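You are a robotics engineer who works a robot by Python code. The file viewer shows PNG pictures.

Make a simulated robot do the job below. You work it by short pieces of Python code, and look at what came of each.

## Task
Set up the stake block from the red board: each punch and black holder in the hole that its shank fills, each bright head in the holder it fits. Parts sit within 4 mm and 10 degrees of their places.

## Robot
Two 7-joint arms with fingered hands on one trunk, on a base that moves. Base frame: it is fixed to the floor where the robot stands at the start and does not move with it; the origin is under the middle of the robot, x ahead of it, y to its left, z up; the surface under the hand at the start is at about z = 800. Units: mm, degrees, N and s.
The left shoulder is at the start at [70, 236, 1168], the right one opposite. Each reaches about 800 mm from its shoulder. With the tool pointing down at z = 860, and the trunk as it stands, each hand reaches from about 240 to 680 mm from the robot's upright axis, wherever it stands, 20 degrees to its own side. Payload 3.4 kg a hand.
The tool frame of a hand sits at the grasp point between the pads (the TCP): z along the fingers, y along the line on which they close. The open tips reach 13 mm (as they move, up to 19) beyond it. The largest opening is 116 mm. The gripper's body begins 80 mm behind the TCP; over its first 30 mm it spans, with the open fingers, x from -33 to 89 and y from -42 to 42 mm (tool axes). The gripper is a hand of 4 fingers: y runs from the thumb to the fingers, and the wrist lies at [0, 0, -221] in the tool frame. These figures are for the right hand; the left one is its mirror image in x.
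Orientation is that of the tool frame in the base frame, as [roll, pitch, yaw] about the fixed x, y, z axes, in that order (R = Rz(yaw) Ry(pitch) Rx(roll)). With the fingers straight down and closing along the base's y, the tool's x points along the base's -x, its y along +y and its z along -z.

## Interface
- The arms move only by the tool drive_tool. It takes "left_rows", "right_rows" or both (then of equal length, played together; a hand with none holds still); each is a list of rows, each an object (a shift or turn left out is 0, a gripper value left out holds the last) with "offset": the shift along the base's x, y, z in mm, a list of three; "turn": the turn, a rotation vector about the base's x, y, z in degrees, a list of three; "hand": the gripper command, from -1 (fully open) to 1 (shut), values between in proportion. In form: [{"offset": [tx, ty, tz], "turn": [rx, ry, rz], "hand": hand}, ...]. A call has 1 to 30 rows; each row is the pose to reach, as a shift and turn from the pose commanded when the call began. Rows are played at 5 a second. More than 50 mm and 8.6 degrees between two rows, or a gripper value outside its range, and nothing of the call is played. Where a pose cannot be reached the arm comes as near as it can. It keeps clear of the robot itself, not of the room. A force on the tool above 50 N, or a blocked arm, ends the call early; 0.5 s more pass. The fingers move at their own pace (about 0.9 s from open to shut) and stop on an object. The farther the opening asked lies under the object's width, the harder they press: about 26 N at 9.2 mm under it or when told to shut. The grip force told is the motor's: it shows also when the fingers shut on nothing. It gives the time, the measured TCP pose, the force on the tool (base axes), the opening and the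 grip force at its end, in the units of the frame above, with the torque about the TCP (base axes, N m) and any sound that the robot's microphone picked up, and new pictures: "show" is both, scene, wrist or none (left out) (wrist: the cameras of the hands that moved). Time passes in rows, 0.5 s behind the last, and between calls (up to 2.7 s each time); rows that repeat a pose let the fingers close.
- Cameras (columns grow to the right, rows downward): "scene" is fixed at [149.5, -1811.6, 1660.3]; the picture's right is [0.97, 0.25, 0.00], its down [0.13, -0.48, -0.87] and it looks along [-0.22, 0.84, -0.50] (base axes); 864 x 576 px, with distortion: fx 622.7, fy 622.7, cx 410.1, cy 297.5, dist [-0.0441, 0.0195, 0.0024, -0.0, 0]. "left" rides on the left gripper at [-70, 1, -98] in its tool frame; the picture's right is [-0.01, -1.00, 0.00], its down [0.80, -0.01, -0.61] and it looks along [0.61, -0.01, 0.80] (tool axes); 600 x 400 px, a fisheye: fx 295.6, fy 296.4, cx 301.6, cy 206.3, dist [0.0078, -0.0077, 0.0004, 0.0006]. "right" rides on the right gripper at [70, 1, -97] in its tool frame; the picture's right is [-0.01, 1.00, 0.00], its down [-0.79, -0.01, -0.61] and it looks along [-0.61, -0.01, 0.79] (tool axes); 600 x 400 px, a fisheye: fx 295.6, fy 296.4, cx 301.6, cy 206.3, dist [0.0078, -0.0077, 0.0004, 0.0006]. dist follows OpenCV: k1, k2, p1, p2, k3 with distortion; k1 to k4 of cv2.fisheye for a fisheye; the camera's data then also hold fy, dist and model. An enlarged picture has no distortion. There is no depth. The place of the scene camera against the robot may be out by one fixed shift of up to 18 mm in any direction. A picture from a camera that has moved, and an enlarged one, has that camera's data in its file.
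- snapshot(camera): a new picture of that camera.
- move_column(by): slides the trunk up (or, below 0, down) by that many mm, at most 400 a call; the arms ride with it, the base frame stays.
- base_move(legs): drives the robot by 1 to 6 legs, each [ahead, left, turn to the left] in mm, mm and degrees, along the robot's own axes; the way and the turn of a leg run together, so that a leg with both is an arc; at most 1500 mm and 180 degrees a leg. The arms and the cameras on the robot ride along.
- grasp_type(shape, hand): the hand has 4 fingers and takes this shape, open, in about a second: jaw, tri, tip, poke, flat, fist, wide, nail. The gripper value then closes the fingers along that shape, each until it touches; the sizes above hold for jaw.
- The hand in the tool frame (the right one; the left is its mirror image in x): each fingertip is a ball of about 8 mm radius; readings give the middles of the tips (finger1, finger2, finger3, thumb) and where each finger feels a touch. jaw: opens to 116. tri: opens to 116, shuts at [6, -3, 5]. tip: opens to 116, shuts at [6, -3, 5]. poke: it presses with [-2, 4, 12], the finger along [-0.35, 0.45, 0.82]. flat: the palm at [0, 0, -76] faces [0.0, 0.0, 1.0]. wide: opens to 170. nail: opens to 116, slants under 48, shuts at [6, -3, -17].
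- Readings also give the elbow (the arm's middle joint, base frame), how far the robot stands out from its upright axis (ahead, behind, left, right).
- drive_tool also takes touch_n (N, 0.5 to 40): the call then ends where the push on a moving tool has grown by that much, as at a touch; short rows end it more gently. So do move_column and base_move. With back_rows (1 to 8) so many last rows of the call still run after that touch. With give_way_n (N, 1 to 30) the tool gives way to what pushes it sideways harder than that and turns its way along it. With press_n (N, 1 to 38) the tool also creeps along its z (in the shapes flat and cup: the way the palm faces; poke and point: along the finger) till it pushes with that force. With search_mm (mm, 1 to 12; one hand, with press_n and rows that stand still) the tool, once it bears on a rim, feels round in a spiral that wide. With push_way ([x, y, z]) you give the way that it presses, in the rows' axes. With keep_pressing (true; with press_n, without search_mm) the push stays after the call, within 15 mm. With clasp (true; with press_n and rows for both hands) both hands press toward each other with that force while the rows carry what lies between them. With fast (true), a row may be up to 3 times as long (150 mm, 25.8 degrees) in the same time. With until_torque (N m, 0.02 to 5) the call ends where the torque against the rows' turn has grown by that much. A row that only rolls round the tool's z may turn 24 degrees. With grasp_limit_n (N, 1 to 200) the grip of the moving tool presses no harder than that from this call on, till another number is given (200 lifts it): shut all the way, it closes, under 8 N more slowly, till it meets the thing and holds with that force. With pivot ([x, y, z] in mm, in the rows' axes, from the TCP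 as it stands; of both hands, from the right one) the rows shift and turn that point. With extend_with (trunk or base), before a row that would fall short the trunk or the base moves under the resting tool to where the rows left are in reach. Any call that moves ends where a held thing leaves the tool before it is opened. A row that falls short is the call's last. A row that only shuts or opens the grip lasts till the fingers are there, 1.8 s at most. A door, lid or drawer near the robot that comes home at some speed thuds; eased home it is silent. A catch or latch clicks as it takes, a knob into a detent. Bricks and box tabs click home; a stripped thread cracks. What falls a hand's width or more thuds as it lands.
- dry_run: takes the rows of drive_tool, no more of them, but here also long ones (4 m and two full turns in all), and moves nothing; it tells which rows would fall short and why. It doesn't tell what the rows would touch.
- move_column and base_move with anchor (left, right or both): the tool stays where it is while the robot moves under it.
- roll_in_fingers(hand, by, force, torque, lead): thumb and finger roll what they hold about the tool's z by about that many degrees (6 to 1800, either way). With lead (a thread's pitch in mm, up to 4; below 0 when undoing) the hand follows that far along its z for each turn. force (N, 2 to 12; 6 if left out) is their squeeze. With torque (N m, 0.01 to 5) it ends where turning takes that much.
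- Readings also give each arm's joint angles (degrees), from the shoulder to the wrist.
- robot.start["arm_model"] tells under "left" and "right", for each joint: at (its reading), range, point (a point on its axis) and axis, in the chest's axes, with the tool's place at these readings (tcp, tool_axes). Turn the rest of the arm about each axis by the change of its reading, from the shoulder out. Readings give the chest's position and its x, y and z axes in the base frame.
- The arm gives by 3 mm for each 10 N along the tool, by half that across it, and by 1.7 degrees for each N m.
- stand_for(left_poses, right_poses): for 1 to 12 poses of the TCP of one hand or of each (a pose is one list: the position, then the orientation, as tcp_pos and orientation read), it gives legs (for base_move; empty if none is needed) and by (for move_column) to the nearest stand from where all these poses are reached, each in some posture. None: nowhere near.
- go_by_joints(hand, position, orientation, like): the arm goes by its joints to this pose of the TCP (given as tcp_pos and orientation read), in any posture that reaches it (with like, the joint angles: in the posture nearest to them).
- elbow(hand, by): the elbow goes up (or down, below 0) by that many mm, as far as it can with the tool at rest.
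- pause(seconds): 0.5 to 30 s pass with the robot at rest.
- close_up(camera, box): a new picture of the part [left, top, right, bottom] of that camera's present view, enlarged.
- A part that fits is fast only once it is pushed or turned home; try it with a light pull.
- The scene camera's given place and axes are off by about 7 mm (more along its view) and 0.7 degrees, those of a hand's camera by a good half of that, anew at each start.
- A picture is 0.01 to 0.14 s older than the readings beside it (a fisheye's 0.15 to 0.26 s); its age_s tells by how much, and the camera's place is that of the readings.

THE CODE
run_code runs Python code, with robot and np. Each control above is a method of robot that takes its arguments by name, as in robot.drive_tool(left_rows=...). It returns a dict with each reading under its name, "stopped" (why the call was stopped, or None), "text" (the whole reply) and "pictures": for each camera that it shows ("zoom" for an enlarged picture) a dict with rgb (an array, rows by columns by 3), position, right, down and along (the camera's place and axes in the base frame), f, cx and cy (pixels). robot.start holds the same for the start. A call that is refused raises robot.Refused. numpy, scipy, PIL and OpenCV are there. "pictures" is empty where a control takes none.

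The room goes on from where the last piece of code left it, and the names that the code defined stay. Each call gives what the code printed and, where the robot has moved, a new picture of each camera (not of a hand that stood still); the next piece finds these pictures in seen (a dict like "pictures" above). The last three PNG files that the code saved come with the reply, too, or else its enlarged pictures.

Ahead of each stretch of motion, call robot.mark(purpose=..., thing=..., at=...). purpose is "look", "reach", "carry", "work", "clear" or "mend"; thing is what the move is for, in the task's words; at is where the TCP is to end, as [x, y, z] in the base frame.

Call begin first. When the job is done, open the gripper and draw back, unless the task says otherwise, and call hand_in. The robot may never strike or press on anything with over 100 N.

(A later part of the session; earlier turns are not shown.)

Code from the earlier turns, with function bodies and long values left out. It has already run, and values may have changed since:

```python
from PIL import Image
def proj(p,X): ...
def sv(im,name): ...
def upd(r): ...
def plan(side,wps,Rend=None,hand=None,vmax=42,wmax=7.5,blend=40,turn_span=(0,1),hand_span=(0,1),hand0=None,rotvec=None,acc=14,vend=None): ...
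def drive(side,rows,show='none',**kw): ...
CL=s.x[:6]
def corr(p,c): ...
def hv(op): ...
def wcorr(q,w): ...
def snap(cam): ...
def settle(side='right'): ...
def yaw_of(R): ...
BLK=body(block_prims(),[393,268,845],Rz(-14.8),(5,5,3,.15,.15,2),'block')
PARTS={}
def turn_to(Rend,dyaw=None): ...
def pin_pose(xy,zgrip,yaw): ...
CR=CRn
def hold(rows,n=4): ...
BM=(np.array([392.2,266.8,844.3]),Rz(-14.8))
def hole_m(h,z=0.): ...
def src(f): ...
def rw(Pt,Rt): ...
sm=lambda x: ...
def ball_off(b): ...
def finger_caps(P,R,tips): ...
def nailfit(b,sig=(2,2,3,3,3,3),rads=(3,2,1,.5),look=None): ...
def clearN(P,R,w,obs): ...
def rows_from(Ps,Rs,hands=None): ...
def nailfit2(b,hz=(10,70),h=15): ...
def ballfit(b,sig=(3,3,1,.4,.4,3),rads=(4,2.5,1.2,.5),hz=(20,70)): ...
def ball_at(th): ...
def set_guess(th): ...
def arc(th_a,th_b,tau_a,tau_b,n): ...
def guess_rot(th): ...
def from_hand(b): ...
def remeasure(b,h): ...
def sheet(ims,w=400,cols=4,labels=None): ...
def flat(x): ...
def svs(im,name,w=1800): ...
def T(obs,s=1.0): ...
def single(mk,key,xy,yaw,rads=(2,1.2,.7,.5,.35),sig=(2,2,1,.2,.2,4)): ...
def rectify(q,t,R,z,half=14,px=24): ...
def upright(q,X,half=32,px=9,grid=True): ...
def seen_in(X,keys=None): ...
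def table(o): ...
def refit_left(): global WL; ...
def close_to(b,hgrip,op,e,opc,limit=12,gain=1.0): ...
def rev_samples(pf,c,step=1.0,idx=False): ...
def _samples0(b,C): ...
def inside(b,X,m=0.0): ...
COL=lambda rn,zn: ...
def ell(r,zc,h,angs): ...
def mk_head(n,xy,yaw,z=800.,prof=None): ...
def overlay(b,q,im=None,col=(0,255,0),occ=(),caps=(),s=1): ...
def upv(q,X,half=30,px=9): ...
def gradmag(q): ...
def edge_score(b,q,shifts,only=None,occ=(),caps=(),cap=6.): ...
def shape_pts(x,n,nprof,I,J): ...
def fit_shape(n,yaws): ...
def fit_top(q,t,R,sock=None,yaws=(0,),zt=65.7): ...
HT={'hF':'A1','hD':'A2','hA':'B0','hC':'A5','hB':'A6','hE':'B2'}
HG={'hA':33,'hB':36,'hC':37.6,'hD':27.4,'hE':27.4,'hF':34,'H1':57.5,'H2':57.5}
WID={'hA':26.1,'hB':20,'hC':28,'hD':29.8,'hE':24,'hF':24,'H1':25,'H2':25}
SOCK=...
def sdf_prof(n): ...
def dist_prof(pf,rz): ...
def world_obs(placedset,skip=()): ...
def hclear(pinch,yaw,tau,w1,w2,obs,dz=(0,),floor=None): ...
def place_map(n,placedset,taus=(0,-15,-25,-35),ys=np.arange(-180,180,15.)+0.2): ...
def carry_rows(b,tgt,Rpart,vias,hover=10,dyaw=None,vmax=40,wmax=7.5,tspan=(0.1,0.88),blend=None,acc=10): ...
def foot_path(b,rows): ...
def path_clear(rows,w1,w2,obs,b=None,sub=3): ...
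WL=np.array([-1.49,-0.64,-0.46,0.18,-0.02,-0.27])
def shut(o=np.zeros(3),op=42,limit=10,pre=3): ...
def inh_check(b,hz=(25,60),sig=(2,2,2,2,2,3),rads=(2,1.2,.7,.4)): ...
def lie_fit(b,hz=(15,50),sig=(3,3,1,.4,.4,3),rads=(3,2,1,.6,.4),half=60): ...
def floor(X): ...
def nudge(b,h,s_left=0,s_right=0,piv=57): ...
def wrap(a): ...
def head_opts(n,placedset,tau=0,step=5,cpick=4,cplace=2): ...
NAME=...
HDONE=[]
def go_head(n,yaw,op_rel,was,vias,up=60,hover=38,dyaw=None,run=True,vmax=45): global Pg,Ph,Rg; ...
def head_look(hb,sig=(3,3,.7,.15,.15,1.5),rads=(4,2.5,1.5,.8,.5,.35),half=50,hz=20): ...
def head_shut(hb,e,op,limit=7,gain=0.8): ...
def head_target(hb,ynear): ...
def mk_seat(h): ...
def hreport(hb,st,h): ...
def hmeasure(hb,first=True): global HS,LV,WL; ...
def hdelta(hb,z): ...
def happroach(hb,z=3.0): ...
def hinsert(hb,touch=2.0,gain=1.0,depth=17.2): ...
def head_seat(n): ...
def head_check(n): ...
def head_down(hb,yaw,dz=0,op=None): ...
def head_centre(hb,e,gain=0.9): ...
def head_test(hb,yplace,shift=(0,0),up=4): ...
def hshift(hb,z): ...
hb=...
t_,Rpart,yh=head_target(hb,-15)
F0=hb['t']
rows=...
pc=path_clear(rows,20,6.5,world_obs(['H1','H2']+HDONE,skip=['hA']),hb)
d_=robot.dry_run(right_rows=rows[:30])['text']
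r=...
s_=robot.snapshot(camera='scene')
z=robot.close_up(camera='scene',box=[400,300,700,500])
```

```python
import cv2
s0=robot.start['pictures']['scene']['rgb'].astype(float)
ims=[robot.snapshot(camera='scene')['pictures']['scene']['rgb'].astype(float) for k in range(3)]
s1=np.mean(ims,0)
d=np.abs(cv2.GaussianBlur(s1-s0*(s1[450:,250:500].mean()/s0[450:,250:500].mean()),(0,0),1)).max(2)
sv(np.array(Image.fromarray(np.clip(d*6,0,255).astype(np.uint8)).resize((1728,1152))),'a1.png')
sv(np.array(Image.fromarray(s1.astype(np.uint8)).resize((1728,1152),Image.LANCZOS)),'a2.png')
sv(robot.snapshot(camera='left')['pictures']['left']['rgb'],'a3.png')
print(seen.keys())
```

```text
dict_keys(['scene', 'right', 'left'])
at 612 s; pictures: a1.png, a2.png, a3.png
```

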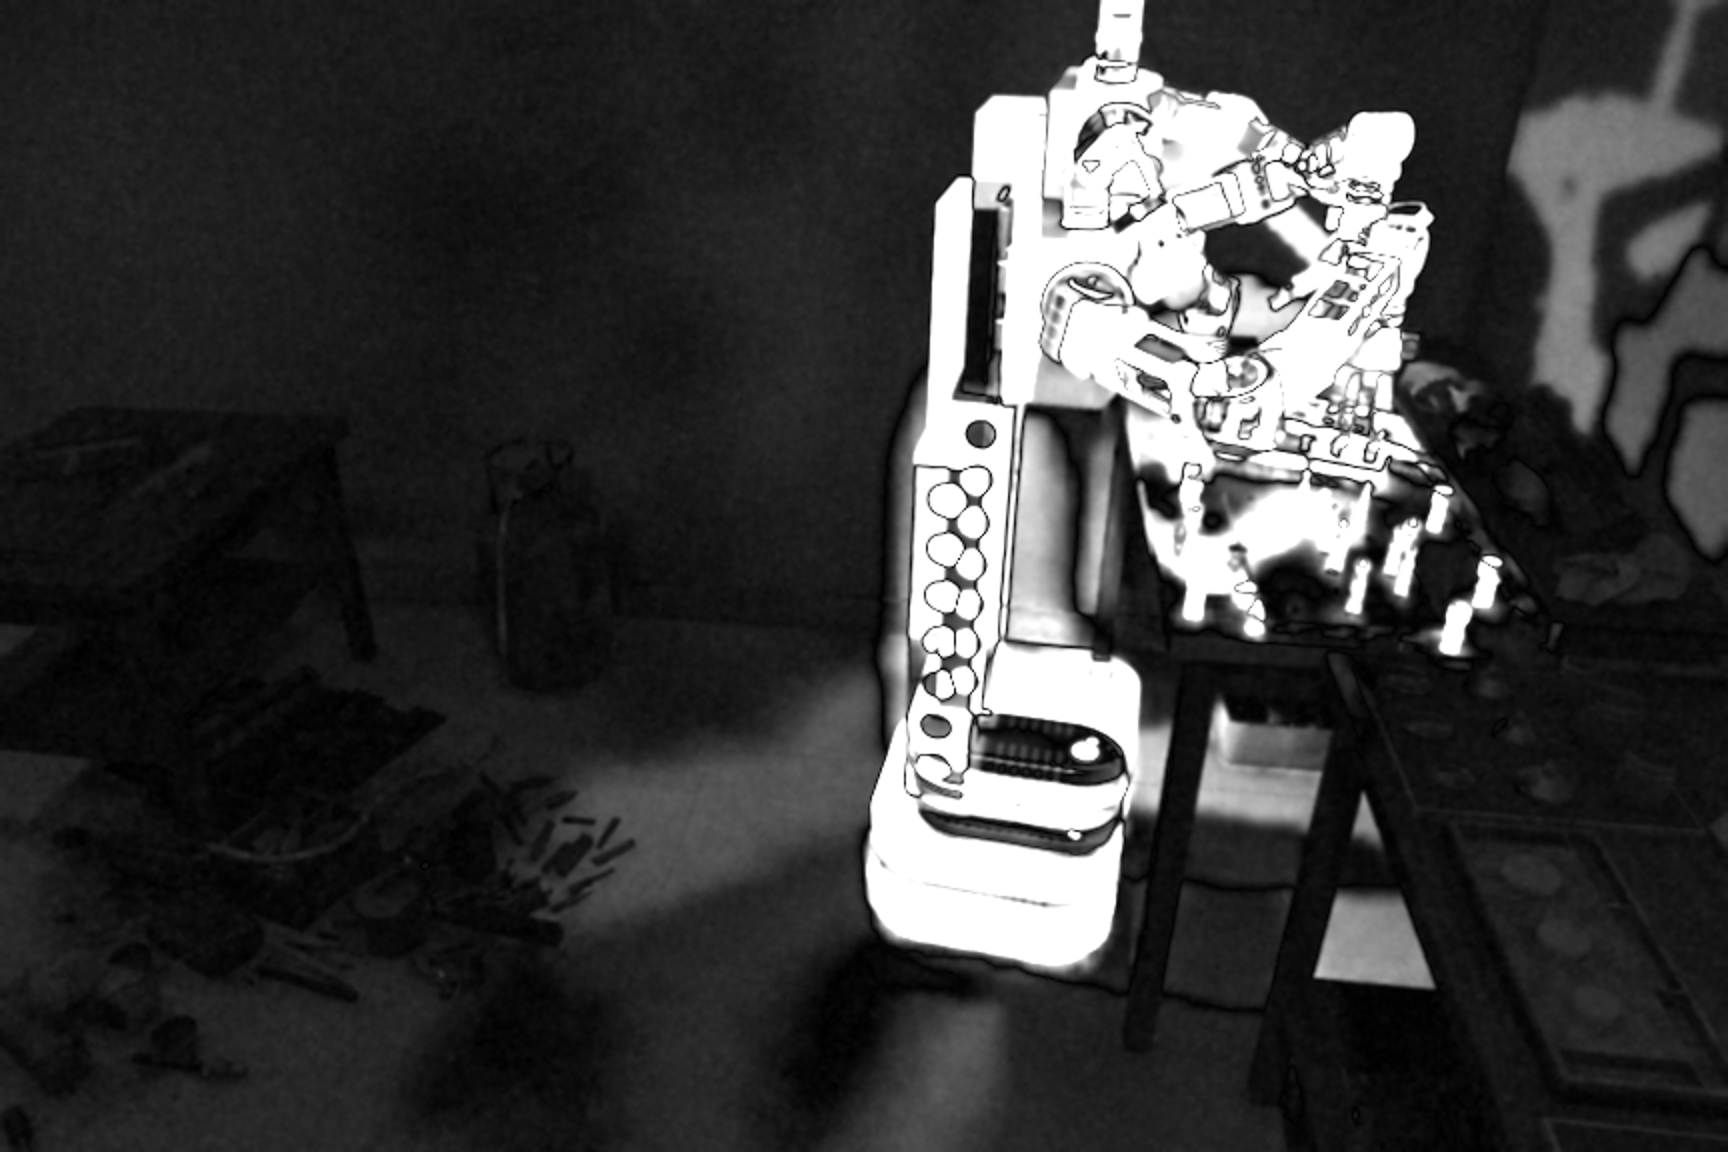

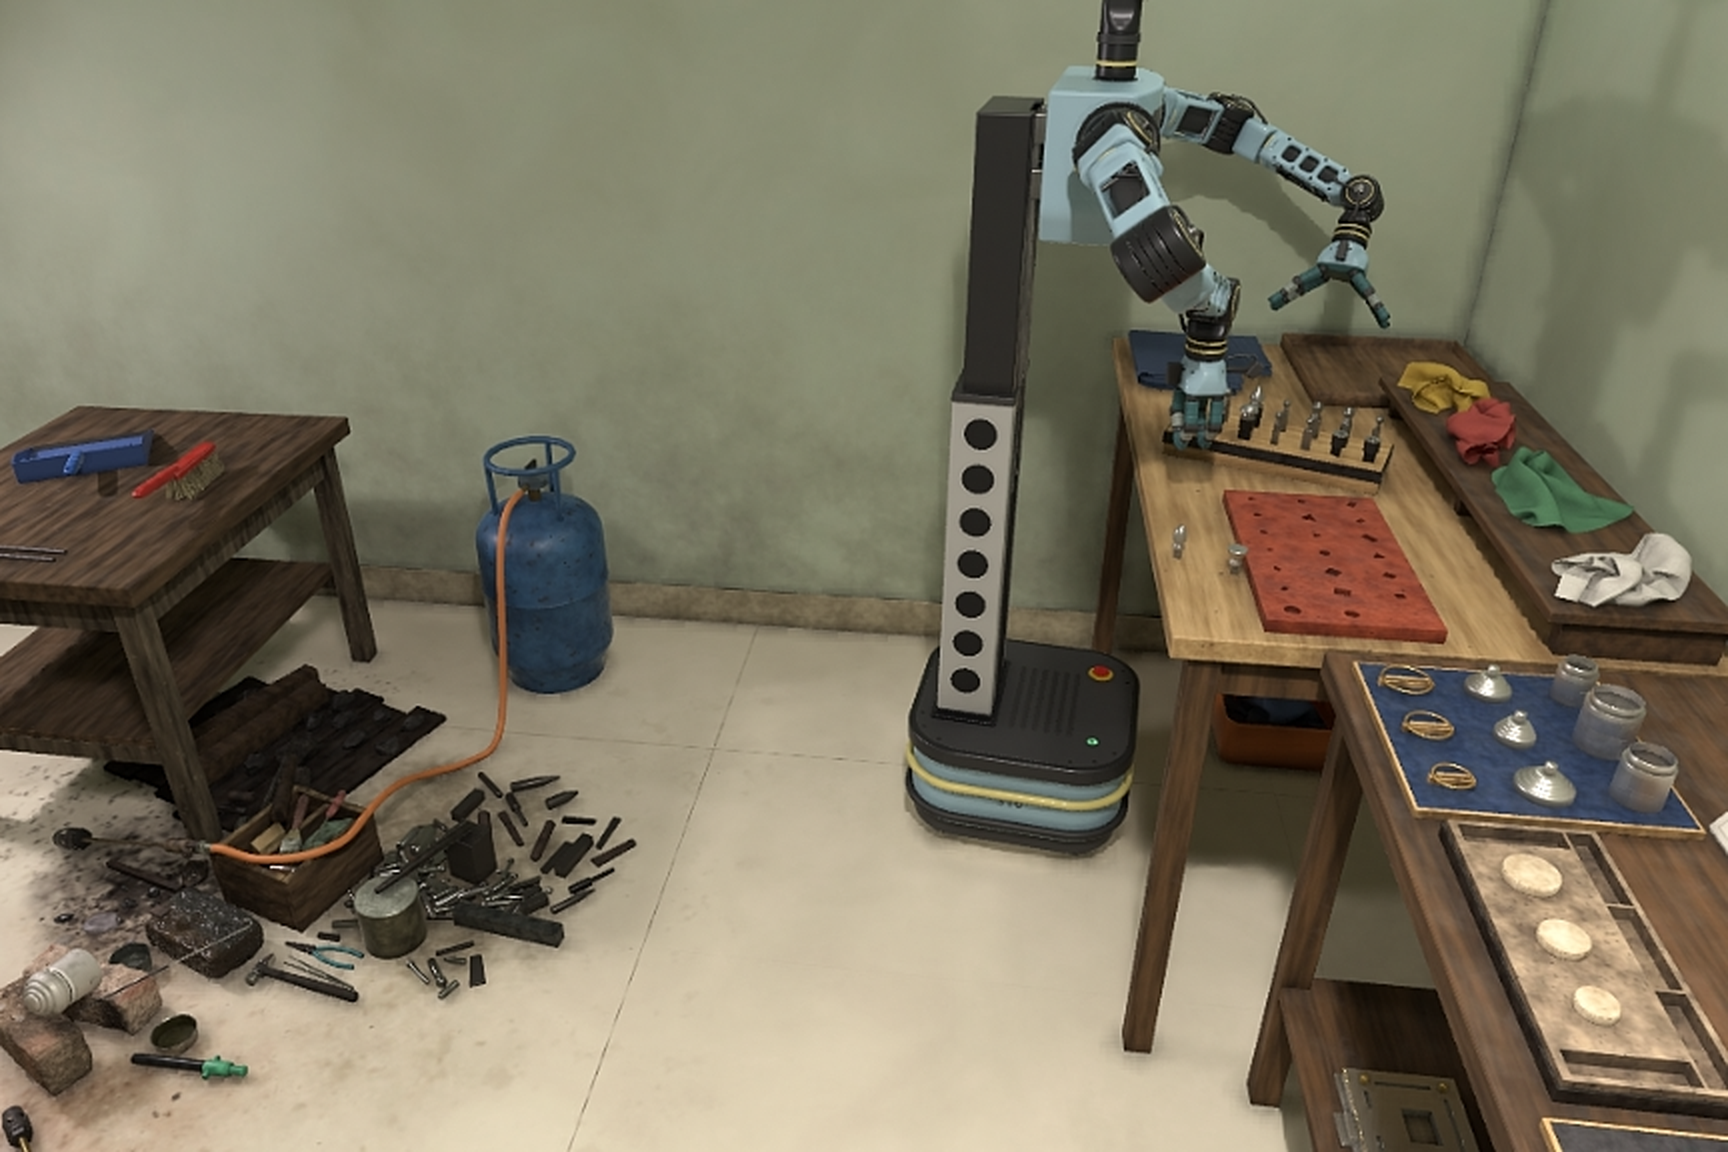

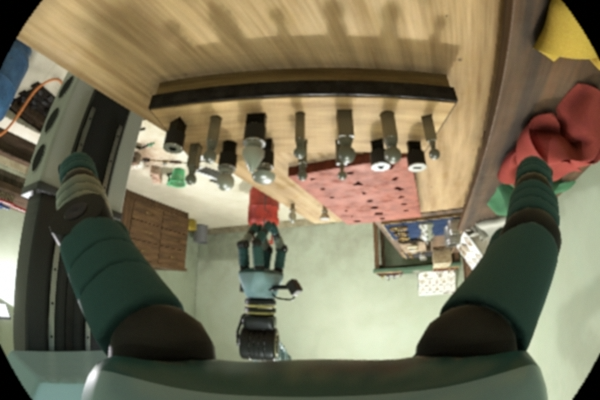

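```python
def zz(cam,box): 
    z=robot.close_up(camera=cam,box=box)['pictures']['zoom']; return z
a=zz('right',[200,140,440,300]); b=zz('right',[400,180,600,330]); c=zz('left',[110,120,290,240])
print(a['rgb'].shape)
up=lambda z,s=2:np.array(Image.fromarray(z['rgb']).resize((z['rgb'].shape[1]*s,z['rgb'].shape[0]*s),Image.LANCZOS))
sv(up(a),'a1.png'); sv(up(b),'a2.png'); sv(up(c),'a3.png')
```

```text
(600, 600, 3)
at 612 s; pictures: a1.png, a2.png, a3.png
```

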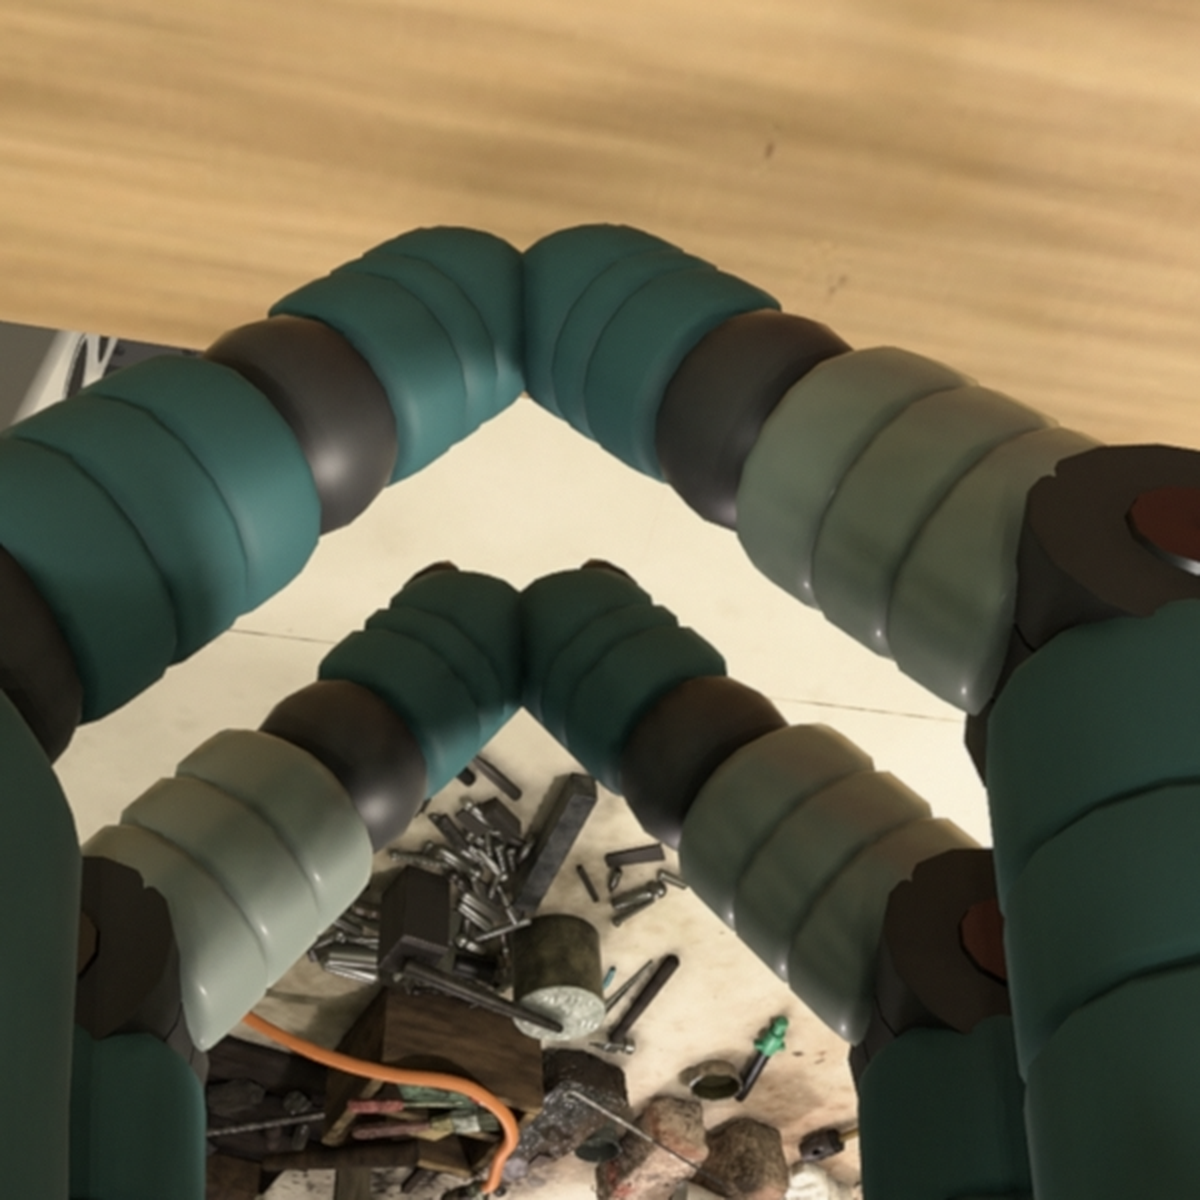

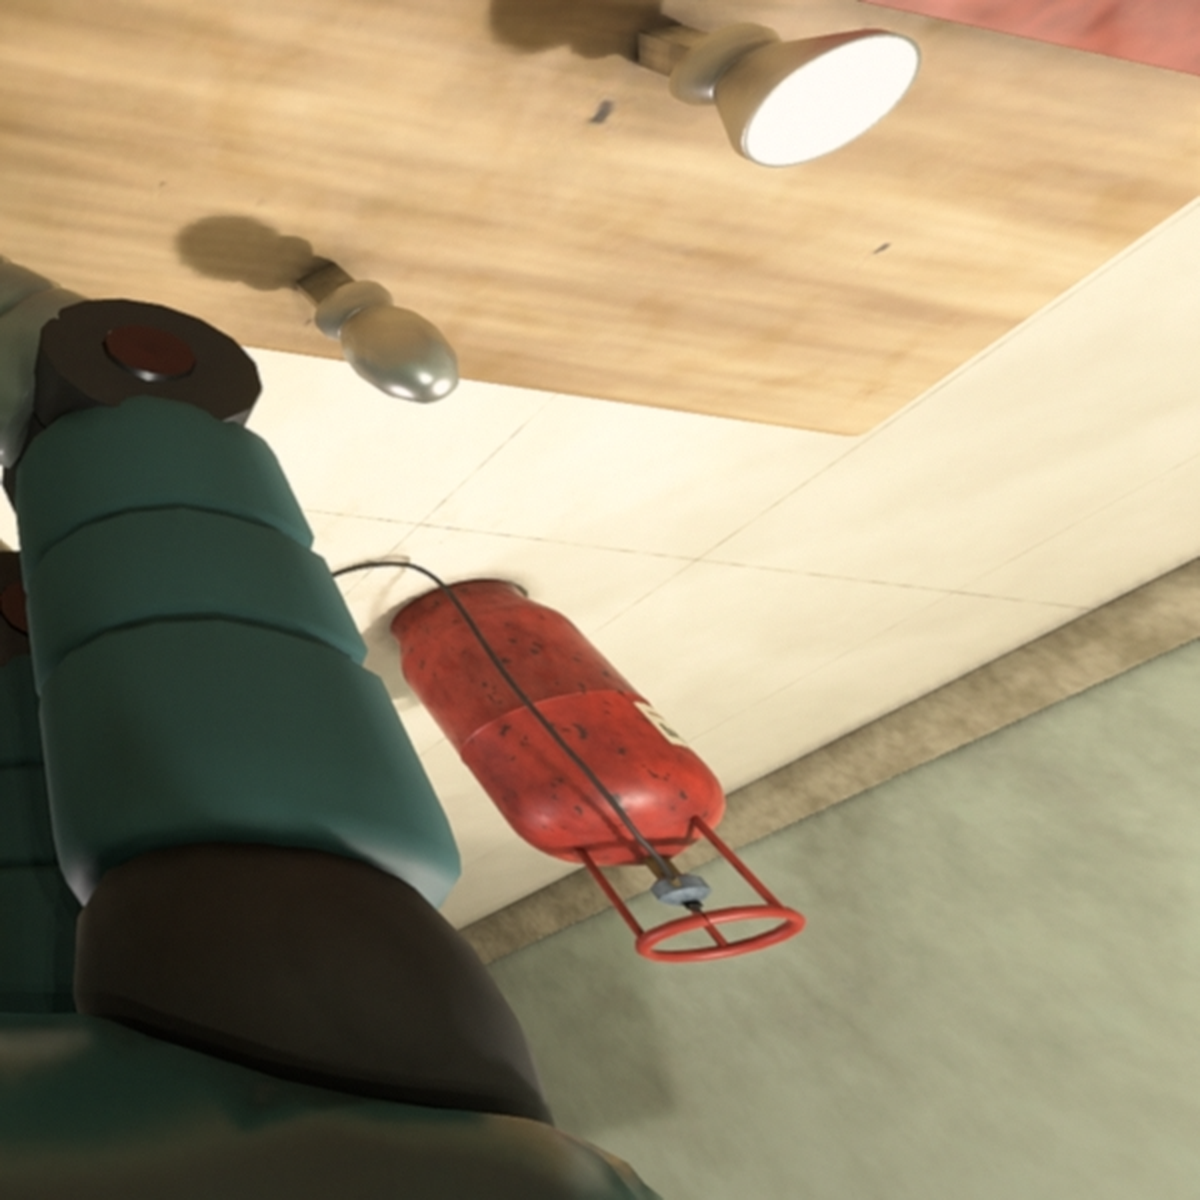

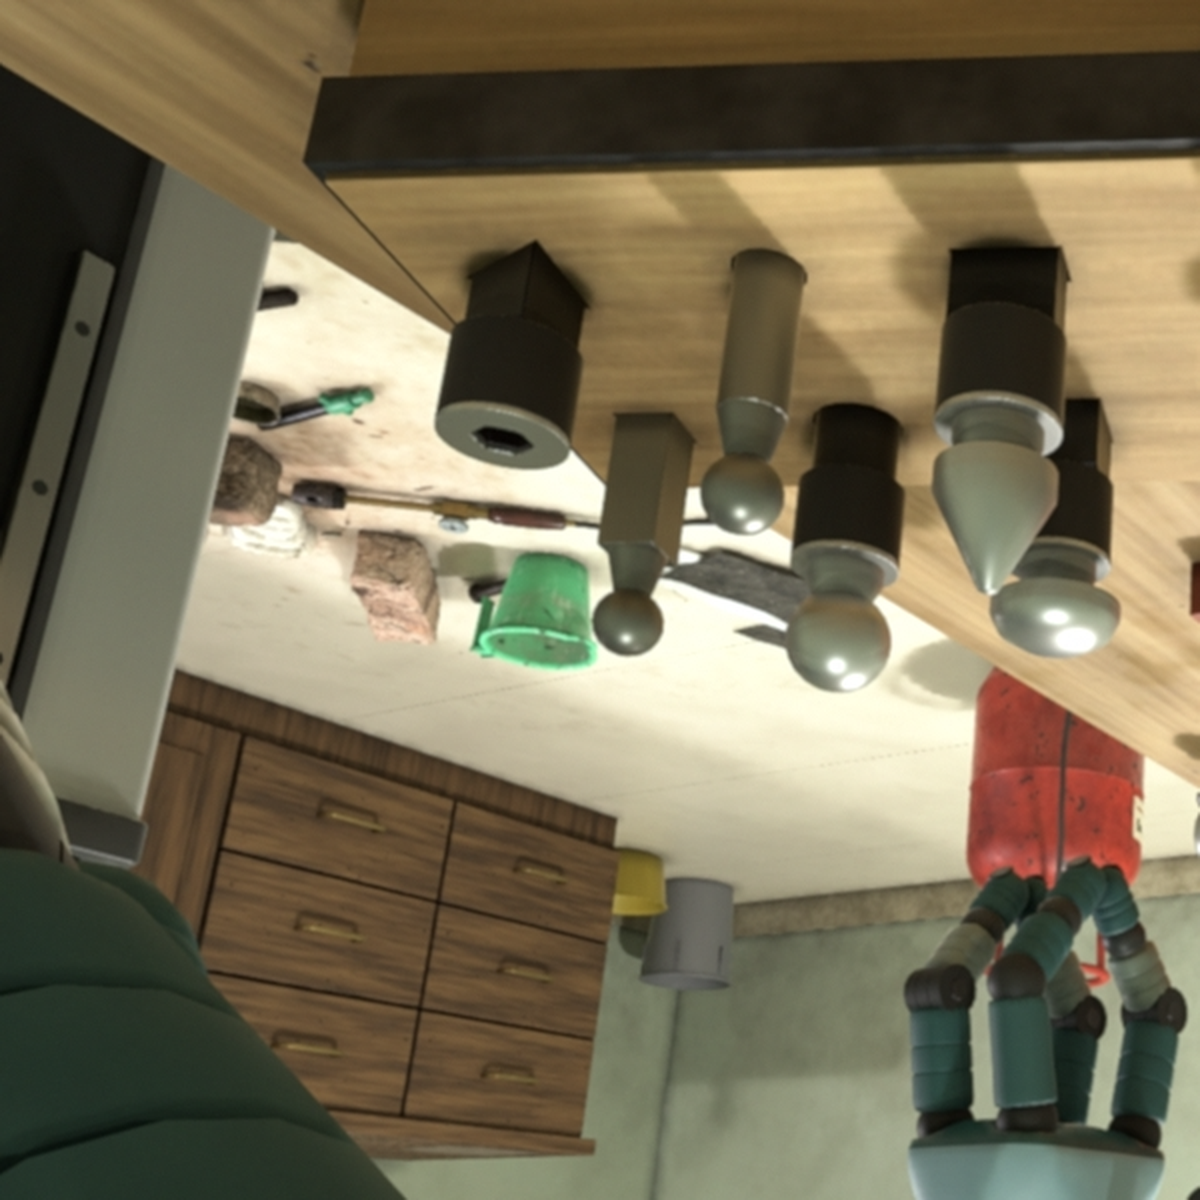

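```python
f_=seen['scene']['rgb']; FALL=f_.copy()
sv(np.array(Image.fromarray(f_[340:430,470:605]).resize((1080,720),Image.LANCZOS)),'a1.png')
a=zz('scene',[445,370,595,470]); b=zz('scene',[545,330,725,450]); c=zz('scene',[545,450,725,570]); d=zz('scene',[430,270,610,390])
sv(np.vstack([np.hstack([a['rgb'],b['rgb']]),np.hstack([d['rgb'],c['rgb']])]),'a2.png')
```

```text
at 612 s; pictures: a1.png, a2.png
```

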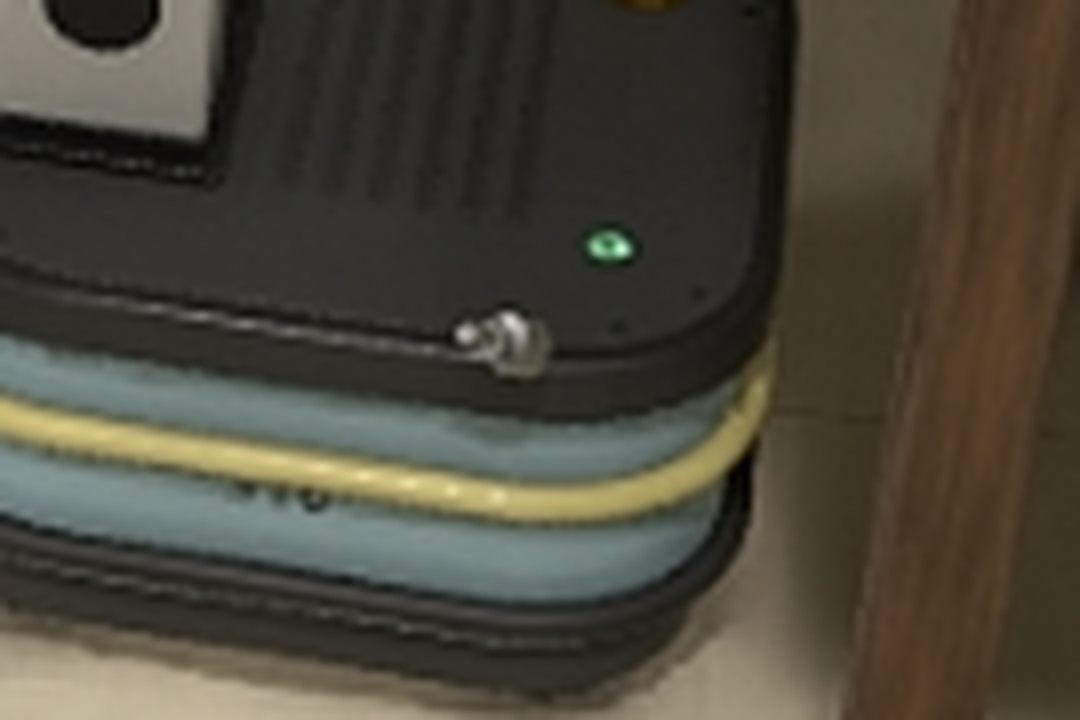

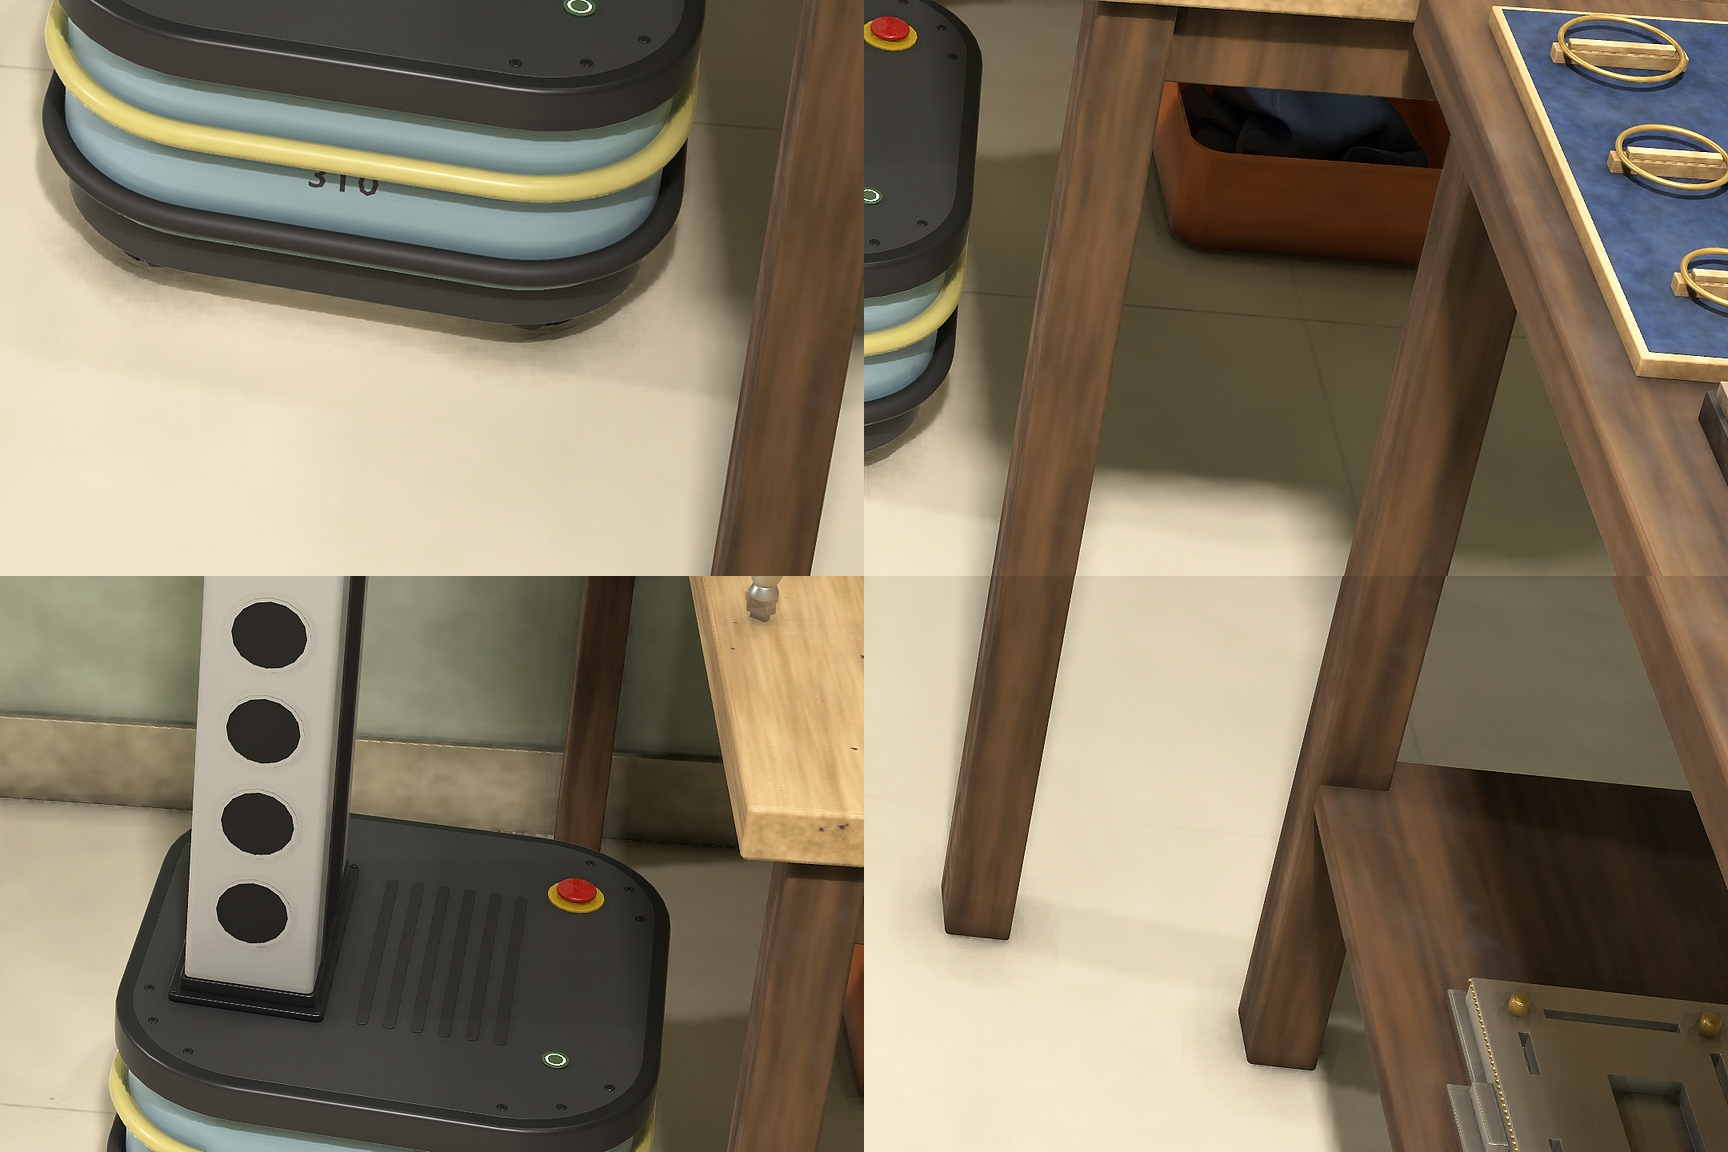

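```python
r=robot.pause(seconds=4); upd(r); print([l for l in r['text'].split('\n') if 'heard' in l])
qs=snap('scene'); qr=corr(snap('right'),CR); ql=wcorr(corr(snap('left'),CL),WL)
def floormap(q,x0=-2200,x1=1400,y0=-2800,y1=1200,res=4,z=10):
    xs=np.arange(x1,x0,-res); ys=np.arange(y1,y0,-res); X,Y=np.meshgrid(xs,ys,indexing='ij'); Pp=np.c_[X.ravel(),Y.ravel(),np.full(X.size,z)]
    uv=proj(q,Pp).astype(np.float32); fr=((Pp-np.array(q['position']))@np.array(q['along']))>0
    uv[~fr]=-100; im=cv2.remap(q['rgb'],uv[:,0].reshape(X.shape),uv[:,1].reshape(X.shape),cv2.INTER_CUBIC); im=im.copy()
    for x in range(-2000,1400,500):
        i=int((x1-x)/res); cv2.line(im,(0,i),(12,i),(255,0,255),1); cv2.putText(im,str(x),(14,i+4),0,.4,(255,0,255))
    for y in range(-2500,1200,500):
        j=int((y1-y)/res); cv2.line(im,(j,0),(j,12),(255,0,255),1); cv2.putText(im,str(y),(j-12,24),0,.4,(255,0,255))
    return im
sv(floormap(qs),'a1.png'); sv(floormap(qr),'a2.png'); sv(floormap(ql),'a3.png')
```

```text
[]
at 616 s; pictures: scene, a1.png, a2.png, a3.png
```

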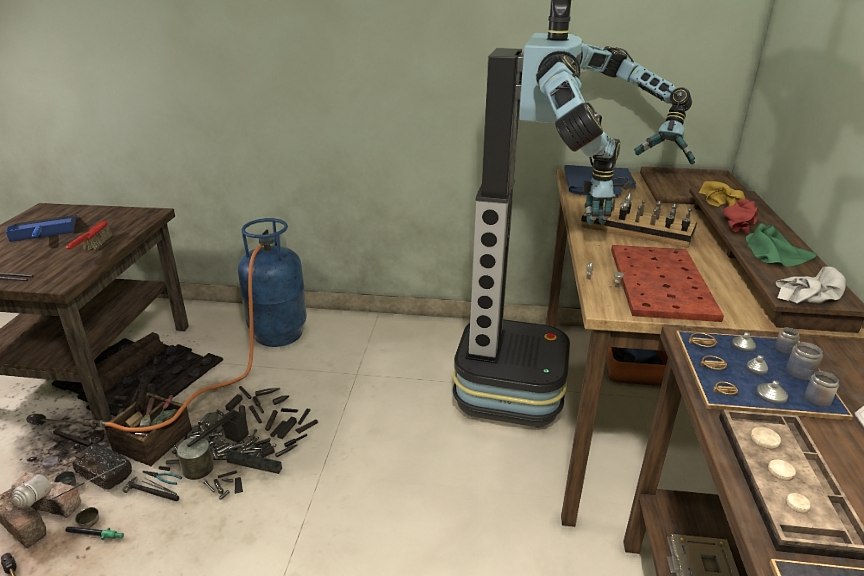

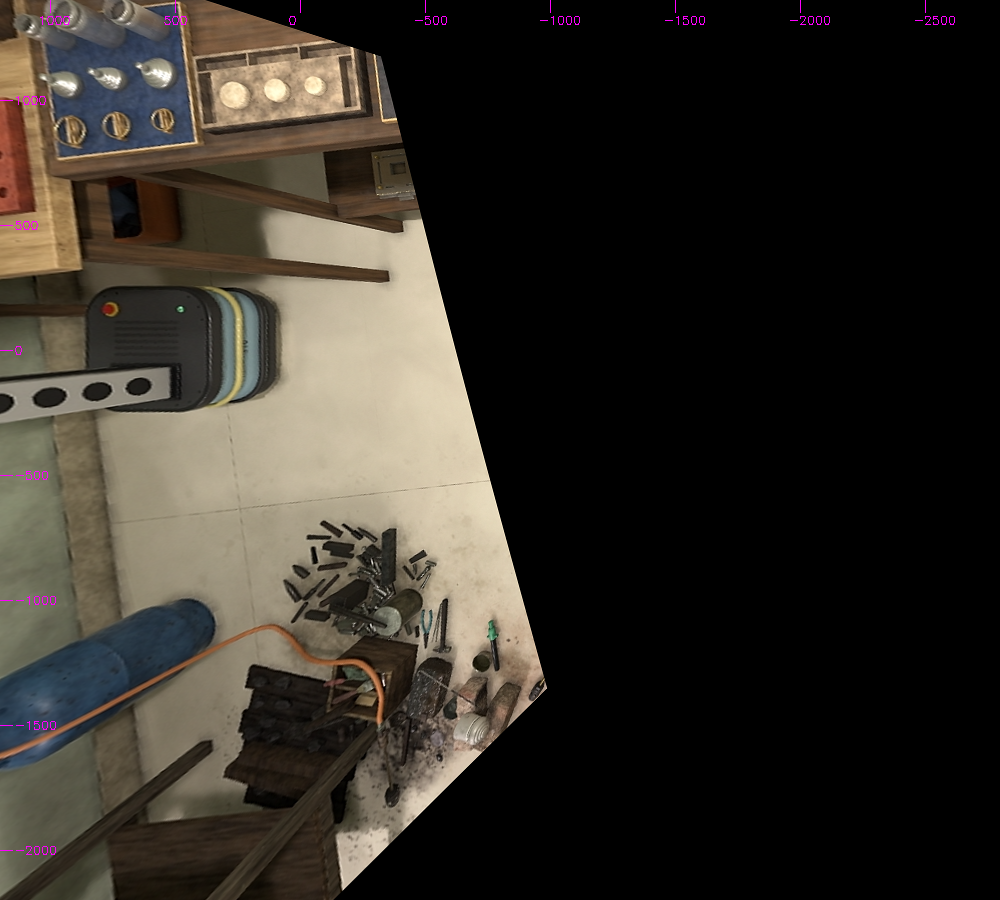

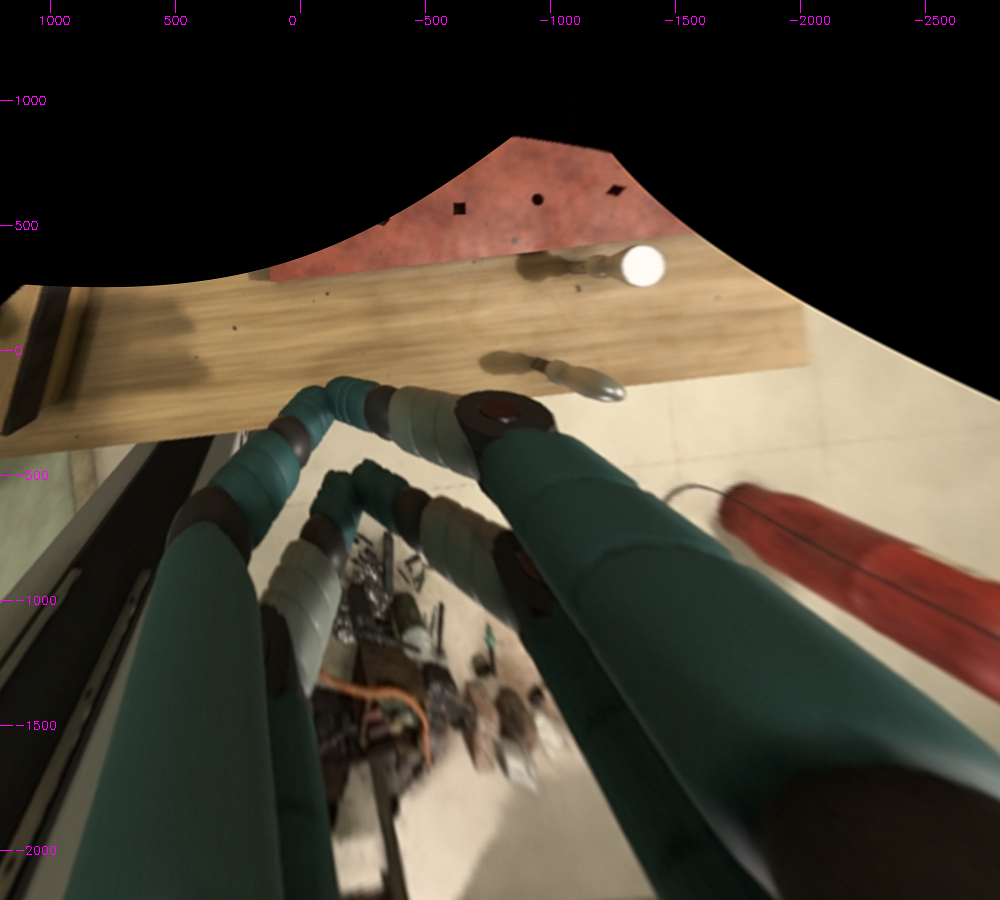

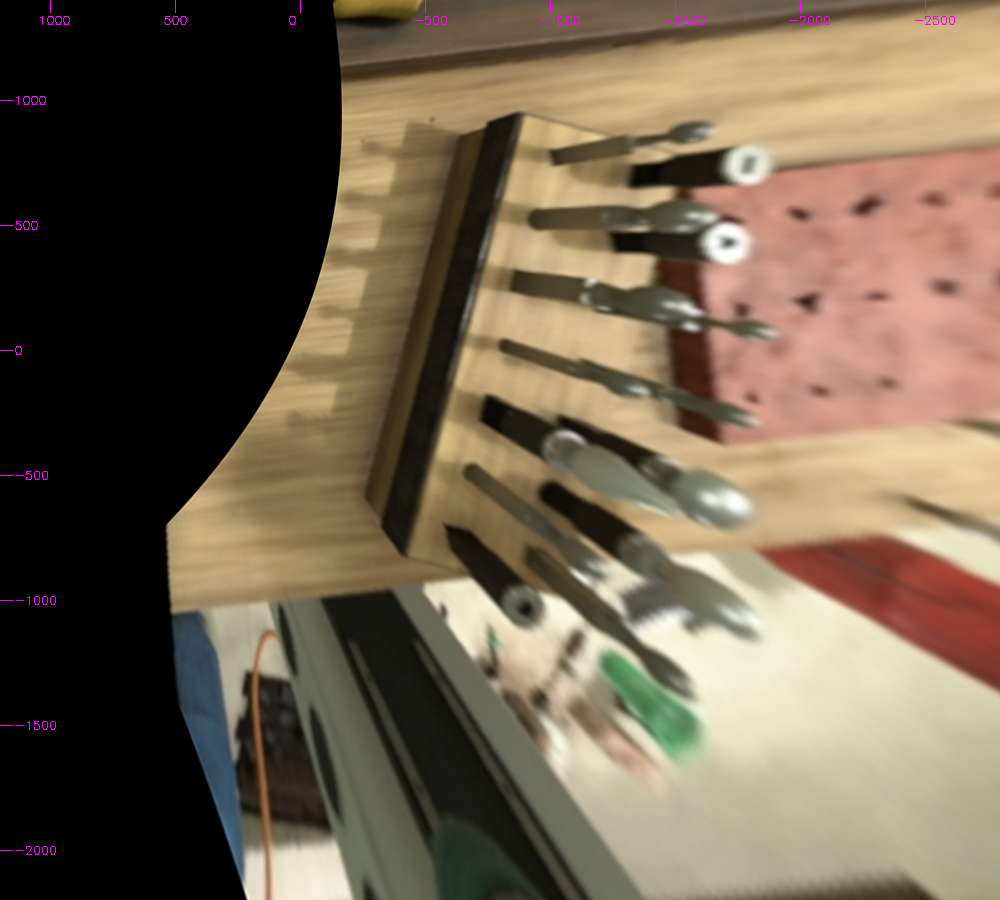

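```python
PARTS['hA']['t']=np.array([0,-1500.,0]); 
for n in ('hB','hC'):
    a=PARTS[n]; print(n,a['prims'],a['t'],yaw_of(a['R']),WID[n],HG[n],SOCK[HT[n]],hole_m(HT[n]))
head_opts('hB',['H1','H2']+HDONE)
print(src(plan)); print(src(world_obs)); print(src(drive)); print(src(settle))
```

```text
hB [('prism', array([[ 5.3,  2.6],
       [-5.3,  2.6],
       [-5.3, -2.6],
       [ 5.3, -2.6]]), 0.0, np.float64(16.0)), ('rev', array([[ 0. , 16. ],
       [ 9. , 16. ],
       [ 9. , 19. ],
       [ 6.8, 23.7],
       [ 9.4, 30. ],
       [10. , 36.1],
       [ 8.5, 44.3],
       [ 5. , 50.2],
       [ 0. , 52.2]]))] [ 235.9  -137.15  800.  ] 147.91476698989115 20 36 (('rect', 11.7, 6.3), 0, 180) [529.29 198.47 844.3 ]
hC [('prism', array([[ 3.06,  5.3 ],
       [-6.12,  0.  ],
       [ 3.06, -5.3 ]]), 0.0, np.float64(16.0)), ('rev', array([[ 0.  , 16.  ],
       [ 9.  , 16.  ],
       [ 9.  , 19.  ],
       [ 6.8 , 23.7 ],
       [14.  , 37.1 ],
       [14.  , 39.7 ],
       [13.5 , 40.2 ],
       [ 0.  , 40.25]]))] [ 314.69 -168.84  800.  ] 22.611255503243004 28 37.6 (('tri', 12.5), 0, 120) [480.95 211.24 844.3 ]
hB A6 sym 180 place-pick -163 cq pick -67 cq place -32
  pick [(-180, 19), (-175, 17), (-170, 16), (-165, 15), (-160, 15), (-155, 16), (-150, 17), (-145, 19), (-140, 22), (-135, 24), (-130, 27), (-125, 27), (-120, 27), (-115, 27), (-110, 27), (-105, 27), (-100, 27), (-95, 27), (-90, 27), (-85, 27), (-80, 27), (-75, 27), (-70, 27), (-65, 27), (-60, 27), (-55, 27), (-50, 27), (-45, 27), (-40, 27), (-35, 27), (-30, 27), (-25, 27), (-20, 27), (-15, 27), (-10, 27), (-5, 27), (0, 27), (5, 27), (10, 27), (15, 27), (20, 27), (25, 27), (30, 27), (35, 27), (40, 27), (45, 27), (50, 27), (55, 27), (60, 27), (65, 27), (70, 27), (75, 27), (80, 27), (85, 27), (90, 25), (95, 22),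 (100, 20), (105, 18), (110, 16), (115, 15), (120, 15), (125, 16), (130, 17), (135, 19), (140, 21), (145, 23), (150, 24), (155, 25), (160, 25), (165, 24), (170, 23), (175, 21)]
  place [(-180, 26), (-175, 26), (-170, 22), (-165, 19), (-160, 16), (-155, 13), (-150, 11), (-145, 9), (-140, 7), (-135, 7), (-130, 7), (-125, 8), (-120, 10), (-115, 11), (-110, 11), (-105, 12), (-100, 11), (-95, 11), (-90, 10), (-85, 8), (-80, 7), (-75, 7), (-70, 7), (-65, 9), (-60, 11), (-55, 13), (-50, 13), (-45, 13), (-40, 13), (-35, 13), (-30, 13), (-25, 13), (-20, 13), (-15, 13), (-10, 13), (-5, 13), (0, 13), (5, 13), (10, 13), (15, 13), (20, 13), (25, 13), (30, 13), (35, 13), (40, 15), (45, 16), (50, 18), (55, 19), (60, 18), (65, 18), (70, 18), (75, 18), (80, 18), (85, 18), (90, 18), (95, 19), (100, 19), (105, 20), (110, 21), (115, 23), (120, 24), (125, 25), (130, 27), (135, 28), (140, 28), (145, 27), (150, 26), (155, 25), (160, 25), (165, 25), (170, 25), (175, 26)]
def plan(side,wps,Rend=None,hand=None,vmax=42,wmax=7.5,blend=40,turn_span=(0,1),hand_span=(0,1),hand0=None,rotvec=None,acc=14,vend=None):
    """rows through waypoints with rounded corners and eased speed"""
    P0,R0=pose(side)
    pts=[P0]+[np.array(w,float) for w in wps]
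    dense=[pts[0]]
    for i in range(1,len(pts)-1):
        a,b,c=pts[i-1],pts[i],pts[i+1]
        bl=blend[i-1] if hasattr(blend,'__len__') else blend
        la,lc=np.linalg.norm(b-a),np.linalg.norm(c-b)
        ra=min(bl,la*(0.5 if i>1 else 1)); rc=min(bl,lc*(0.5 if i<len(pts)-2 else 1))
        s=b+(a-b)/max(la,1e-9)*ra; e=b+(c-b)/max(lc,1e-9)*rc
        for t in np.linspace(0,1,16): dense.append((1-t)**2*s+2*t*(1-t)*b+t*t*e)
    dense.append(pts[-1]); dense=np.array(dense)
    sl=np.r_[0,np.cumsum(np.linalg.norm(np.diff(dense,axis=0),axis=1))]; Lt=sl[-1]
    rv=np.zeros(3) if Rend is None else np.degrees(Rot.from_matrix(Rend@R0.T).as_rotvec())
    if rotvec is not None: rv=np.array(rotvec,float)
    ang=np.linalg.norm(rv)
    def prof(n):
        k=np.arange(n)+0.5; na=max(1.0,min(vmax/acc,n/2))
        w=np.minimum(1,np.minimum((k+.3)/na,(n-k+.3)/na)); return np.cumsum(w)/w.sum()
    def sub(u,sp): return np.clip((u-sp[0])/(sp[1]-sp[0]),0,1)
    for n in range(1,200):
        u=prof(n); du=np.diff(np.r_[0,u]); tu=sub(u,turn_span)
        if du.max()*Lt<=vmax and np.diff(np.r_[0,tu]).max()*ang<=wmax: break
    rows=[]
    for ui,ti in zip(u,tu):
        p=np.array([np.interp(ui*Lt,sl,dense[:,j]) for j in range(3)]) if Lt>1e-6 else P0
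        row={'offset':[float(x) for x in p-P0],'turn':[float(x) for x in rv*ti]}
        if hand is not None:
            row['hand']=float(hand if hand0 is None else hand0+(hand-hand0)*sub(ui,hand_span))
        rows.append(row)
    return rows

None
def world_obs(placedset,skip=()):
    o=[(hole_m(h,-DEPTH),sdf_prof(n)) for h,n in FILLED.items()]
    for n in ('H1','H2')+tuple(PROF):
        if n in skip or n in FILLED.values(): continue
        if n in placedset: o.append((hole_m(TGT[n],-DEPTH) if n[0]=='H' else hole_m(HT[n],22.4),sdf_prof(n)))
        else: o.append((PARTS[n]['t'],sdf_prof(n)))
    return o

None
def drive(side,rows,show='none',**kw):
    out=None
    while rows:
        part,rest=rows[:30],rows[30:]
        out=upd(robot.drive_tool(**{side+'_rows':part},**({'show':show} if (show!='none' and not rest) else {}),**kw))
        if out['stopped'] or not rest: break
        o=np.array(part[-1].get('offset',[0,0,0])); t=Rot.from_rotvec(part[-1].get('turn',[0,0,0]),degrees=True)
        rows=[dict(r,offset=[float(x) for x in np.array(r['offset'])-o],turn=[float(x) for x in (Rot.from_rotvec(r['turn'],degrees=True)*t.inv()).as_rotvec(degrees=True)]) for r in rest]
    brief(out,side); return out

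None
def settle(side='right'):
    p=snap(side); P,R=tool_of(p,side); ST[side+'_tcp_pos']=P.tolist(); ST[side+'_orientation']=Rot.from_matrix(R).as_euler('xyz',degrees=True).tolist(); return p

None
at 616 s; pictures: none, as the robot has not moved
```

```python
n='hB'; hb=PARTS[n]; yB0=yaw_of(hb['R'])
Pg,Rg=pin_pose(hb['t'],800.5+HG[n],-32); Ph=Pg+[0,0,40]; settle()
rows=plan('right',[Ph+[0,25,25],Ph],rotvec=turn_to(Rg,None),hand=hv(36),blend=[30],turn_span=(0,.9),vmax=35,wmax=8,acc=12)
d_=robot.dry_run(right_rows=rows)['text']; print(len(rows),path_clear(rows,26,26,world_obs(['H1','H2']+HDONE))[0],d_[:80])
if 'every row is in reach' in d_:
    robot.mark(purpose='reach',thing=NAME[n],at=[float(x) for x in Pg])
    r=drive('right',hold(rows)); hb['t'][2]=800.5; e=head_look(hb)
    qr=corr(snap('right'),CR); sv(floormap(qr),'a2.png')
```

```text
10 [99 99 99 93 72 54 42 32 27 25] every row is in reach
right fingertips at the last pose, as now bent (base frame
t 619.0 stop None | pos [220.3, -125.9, 883.3] ori [179.8, 0.0, -32.1] F [0.0, 0.6, 0.3] open 35.3 gf 0.0 q [41.6, 100.3, -99.2, 126.7, -126.2, 41.9, -15.5]
v0/part n127 med0.03 in99%
hB [ 236.92 -137.51  798.67] shift [ 1.02 -0.36 -1.83] yaw 148.2 tilt [ 0.1 -0.1] off pinch (tool) [ 0.51 -1.23 42.14] [0.06 0.04 0.21 0.09 0.1  0.86]
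at 619 s; pictures: scene, right, a1.png, a2.png
```

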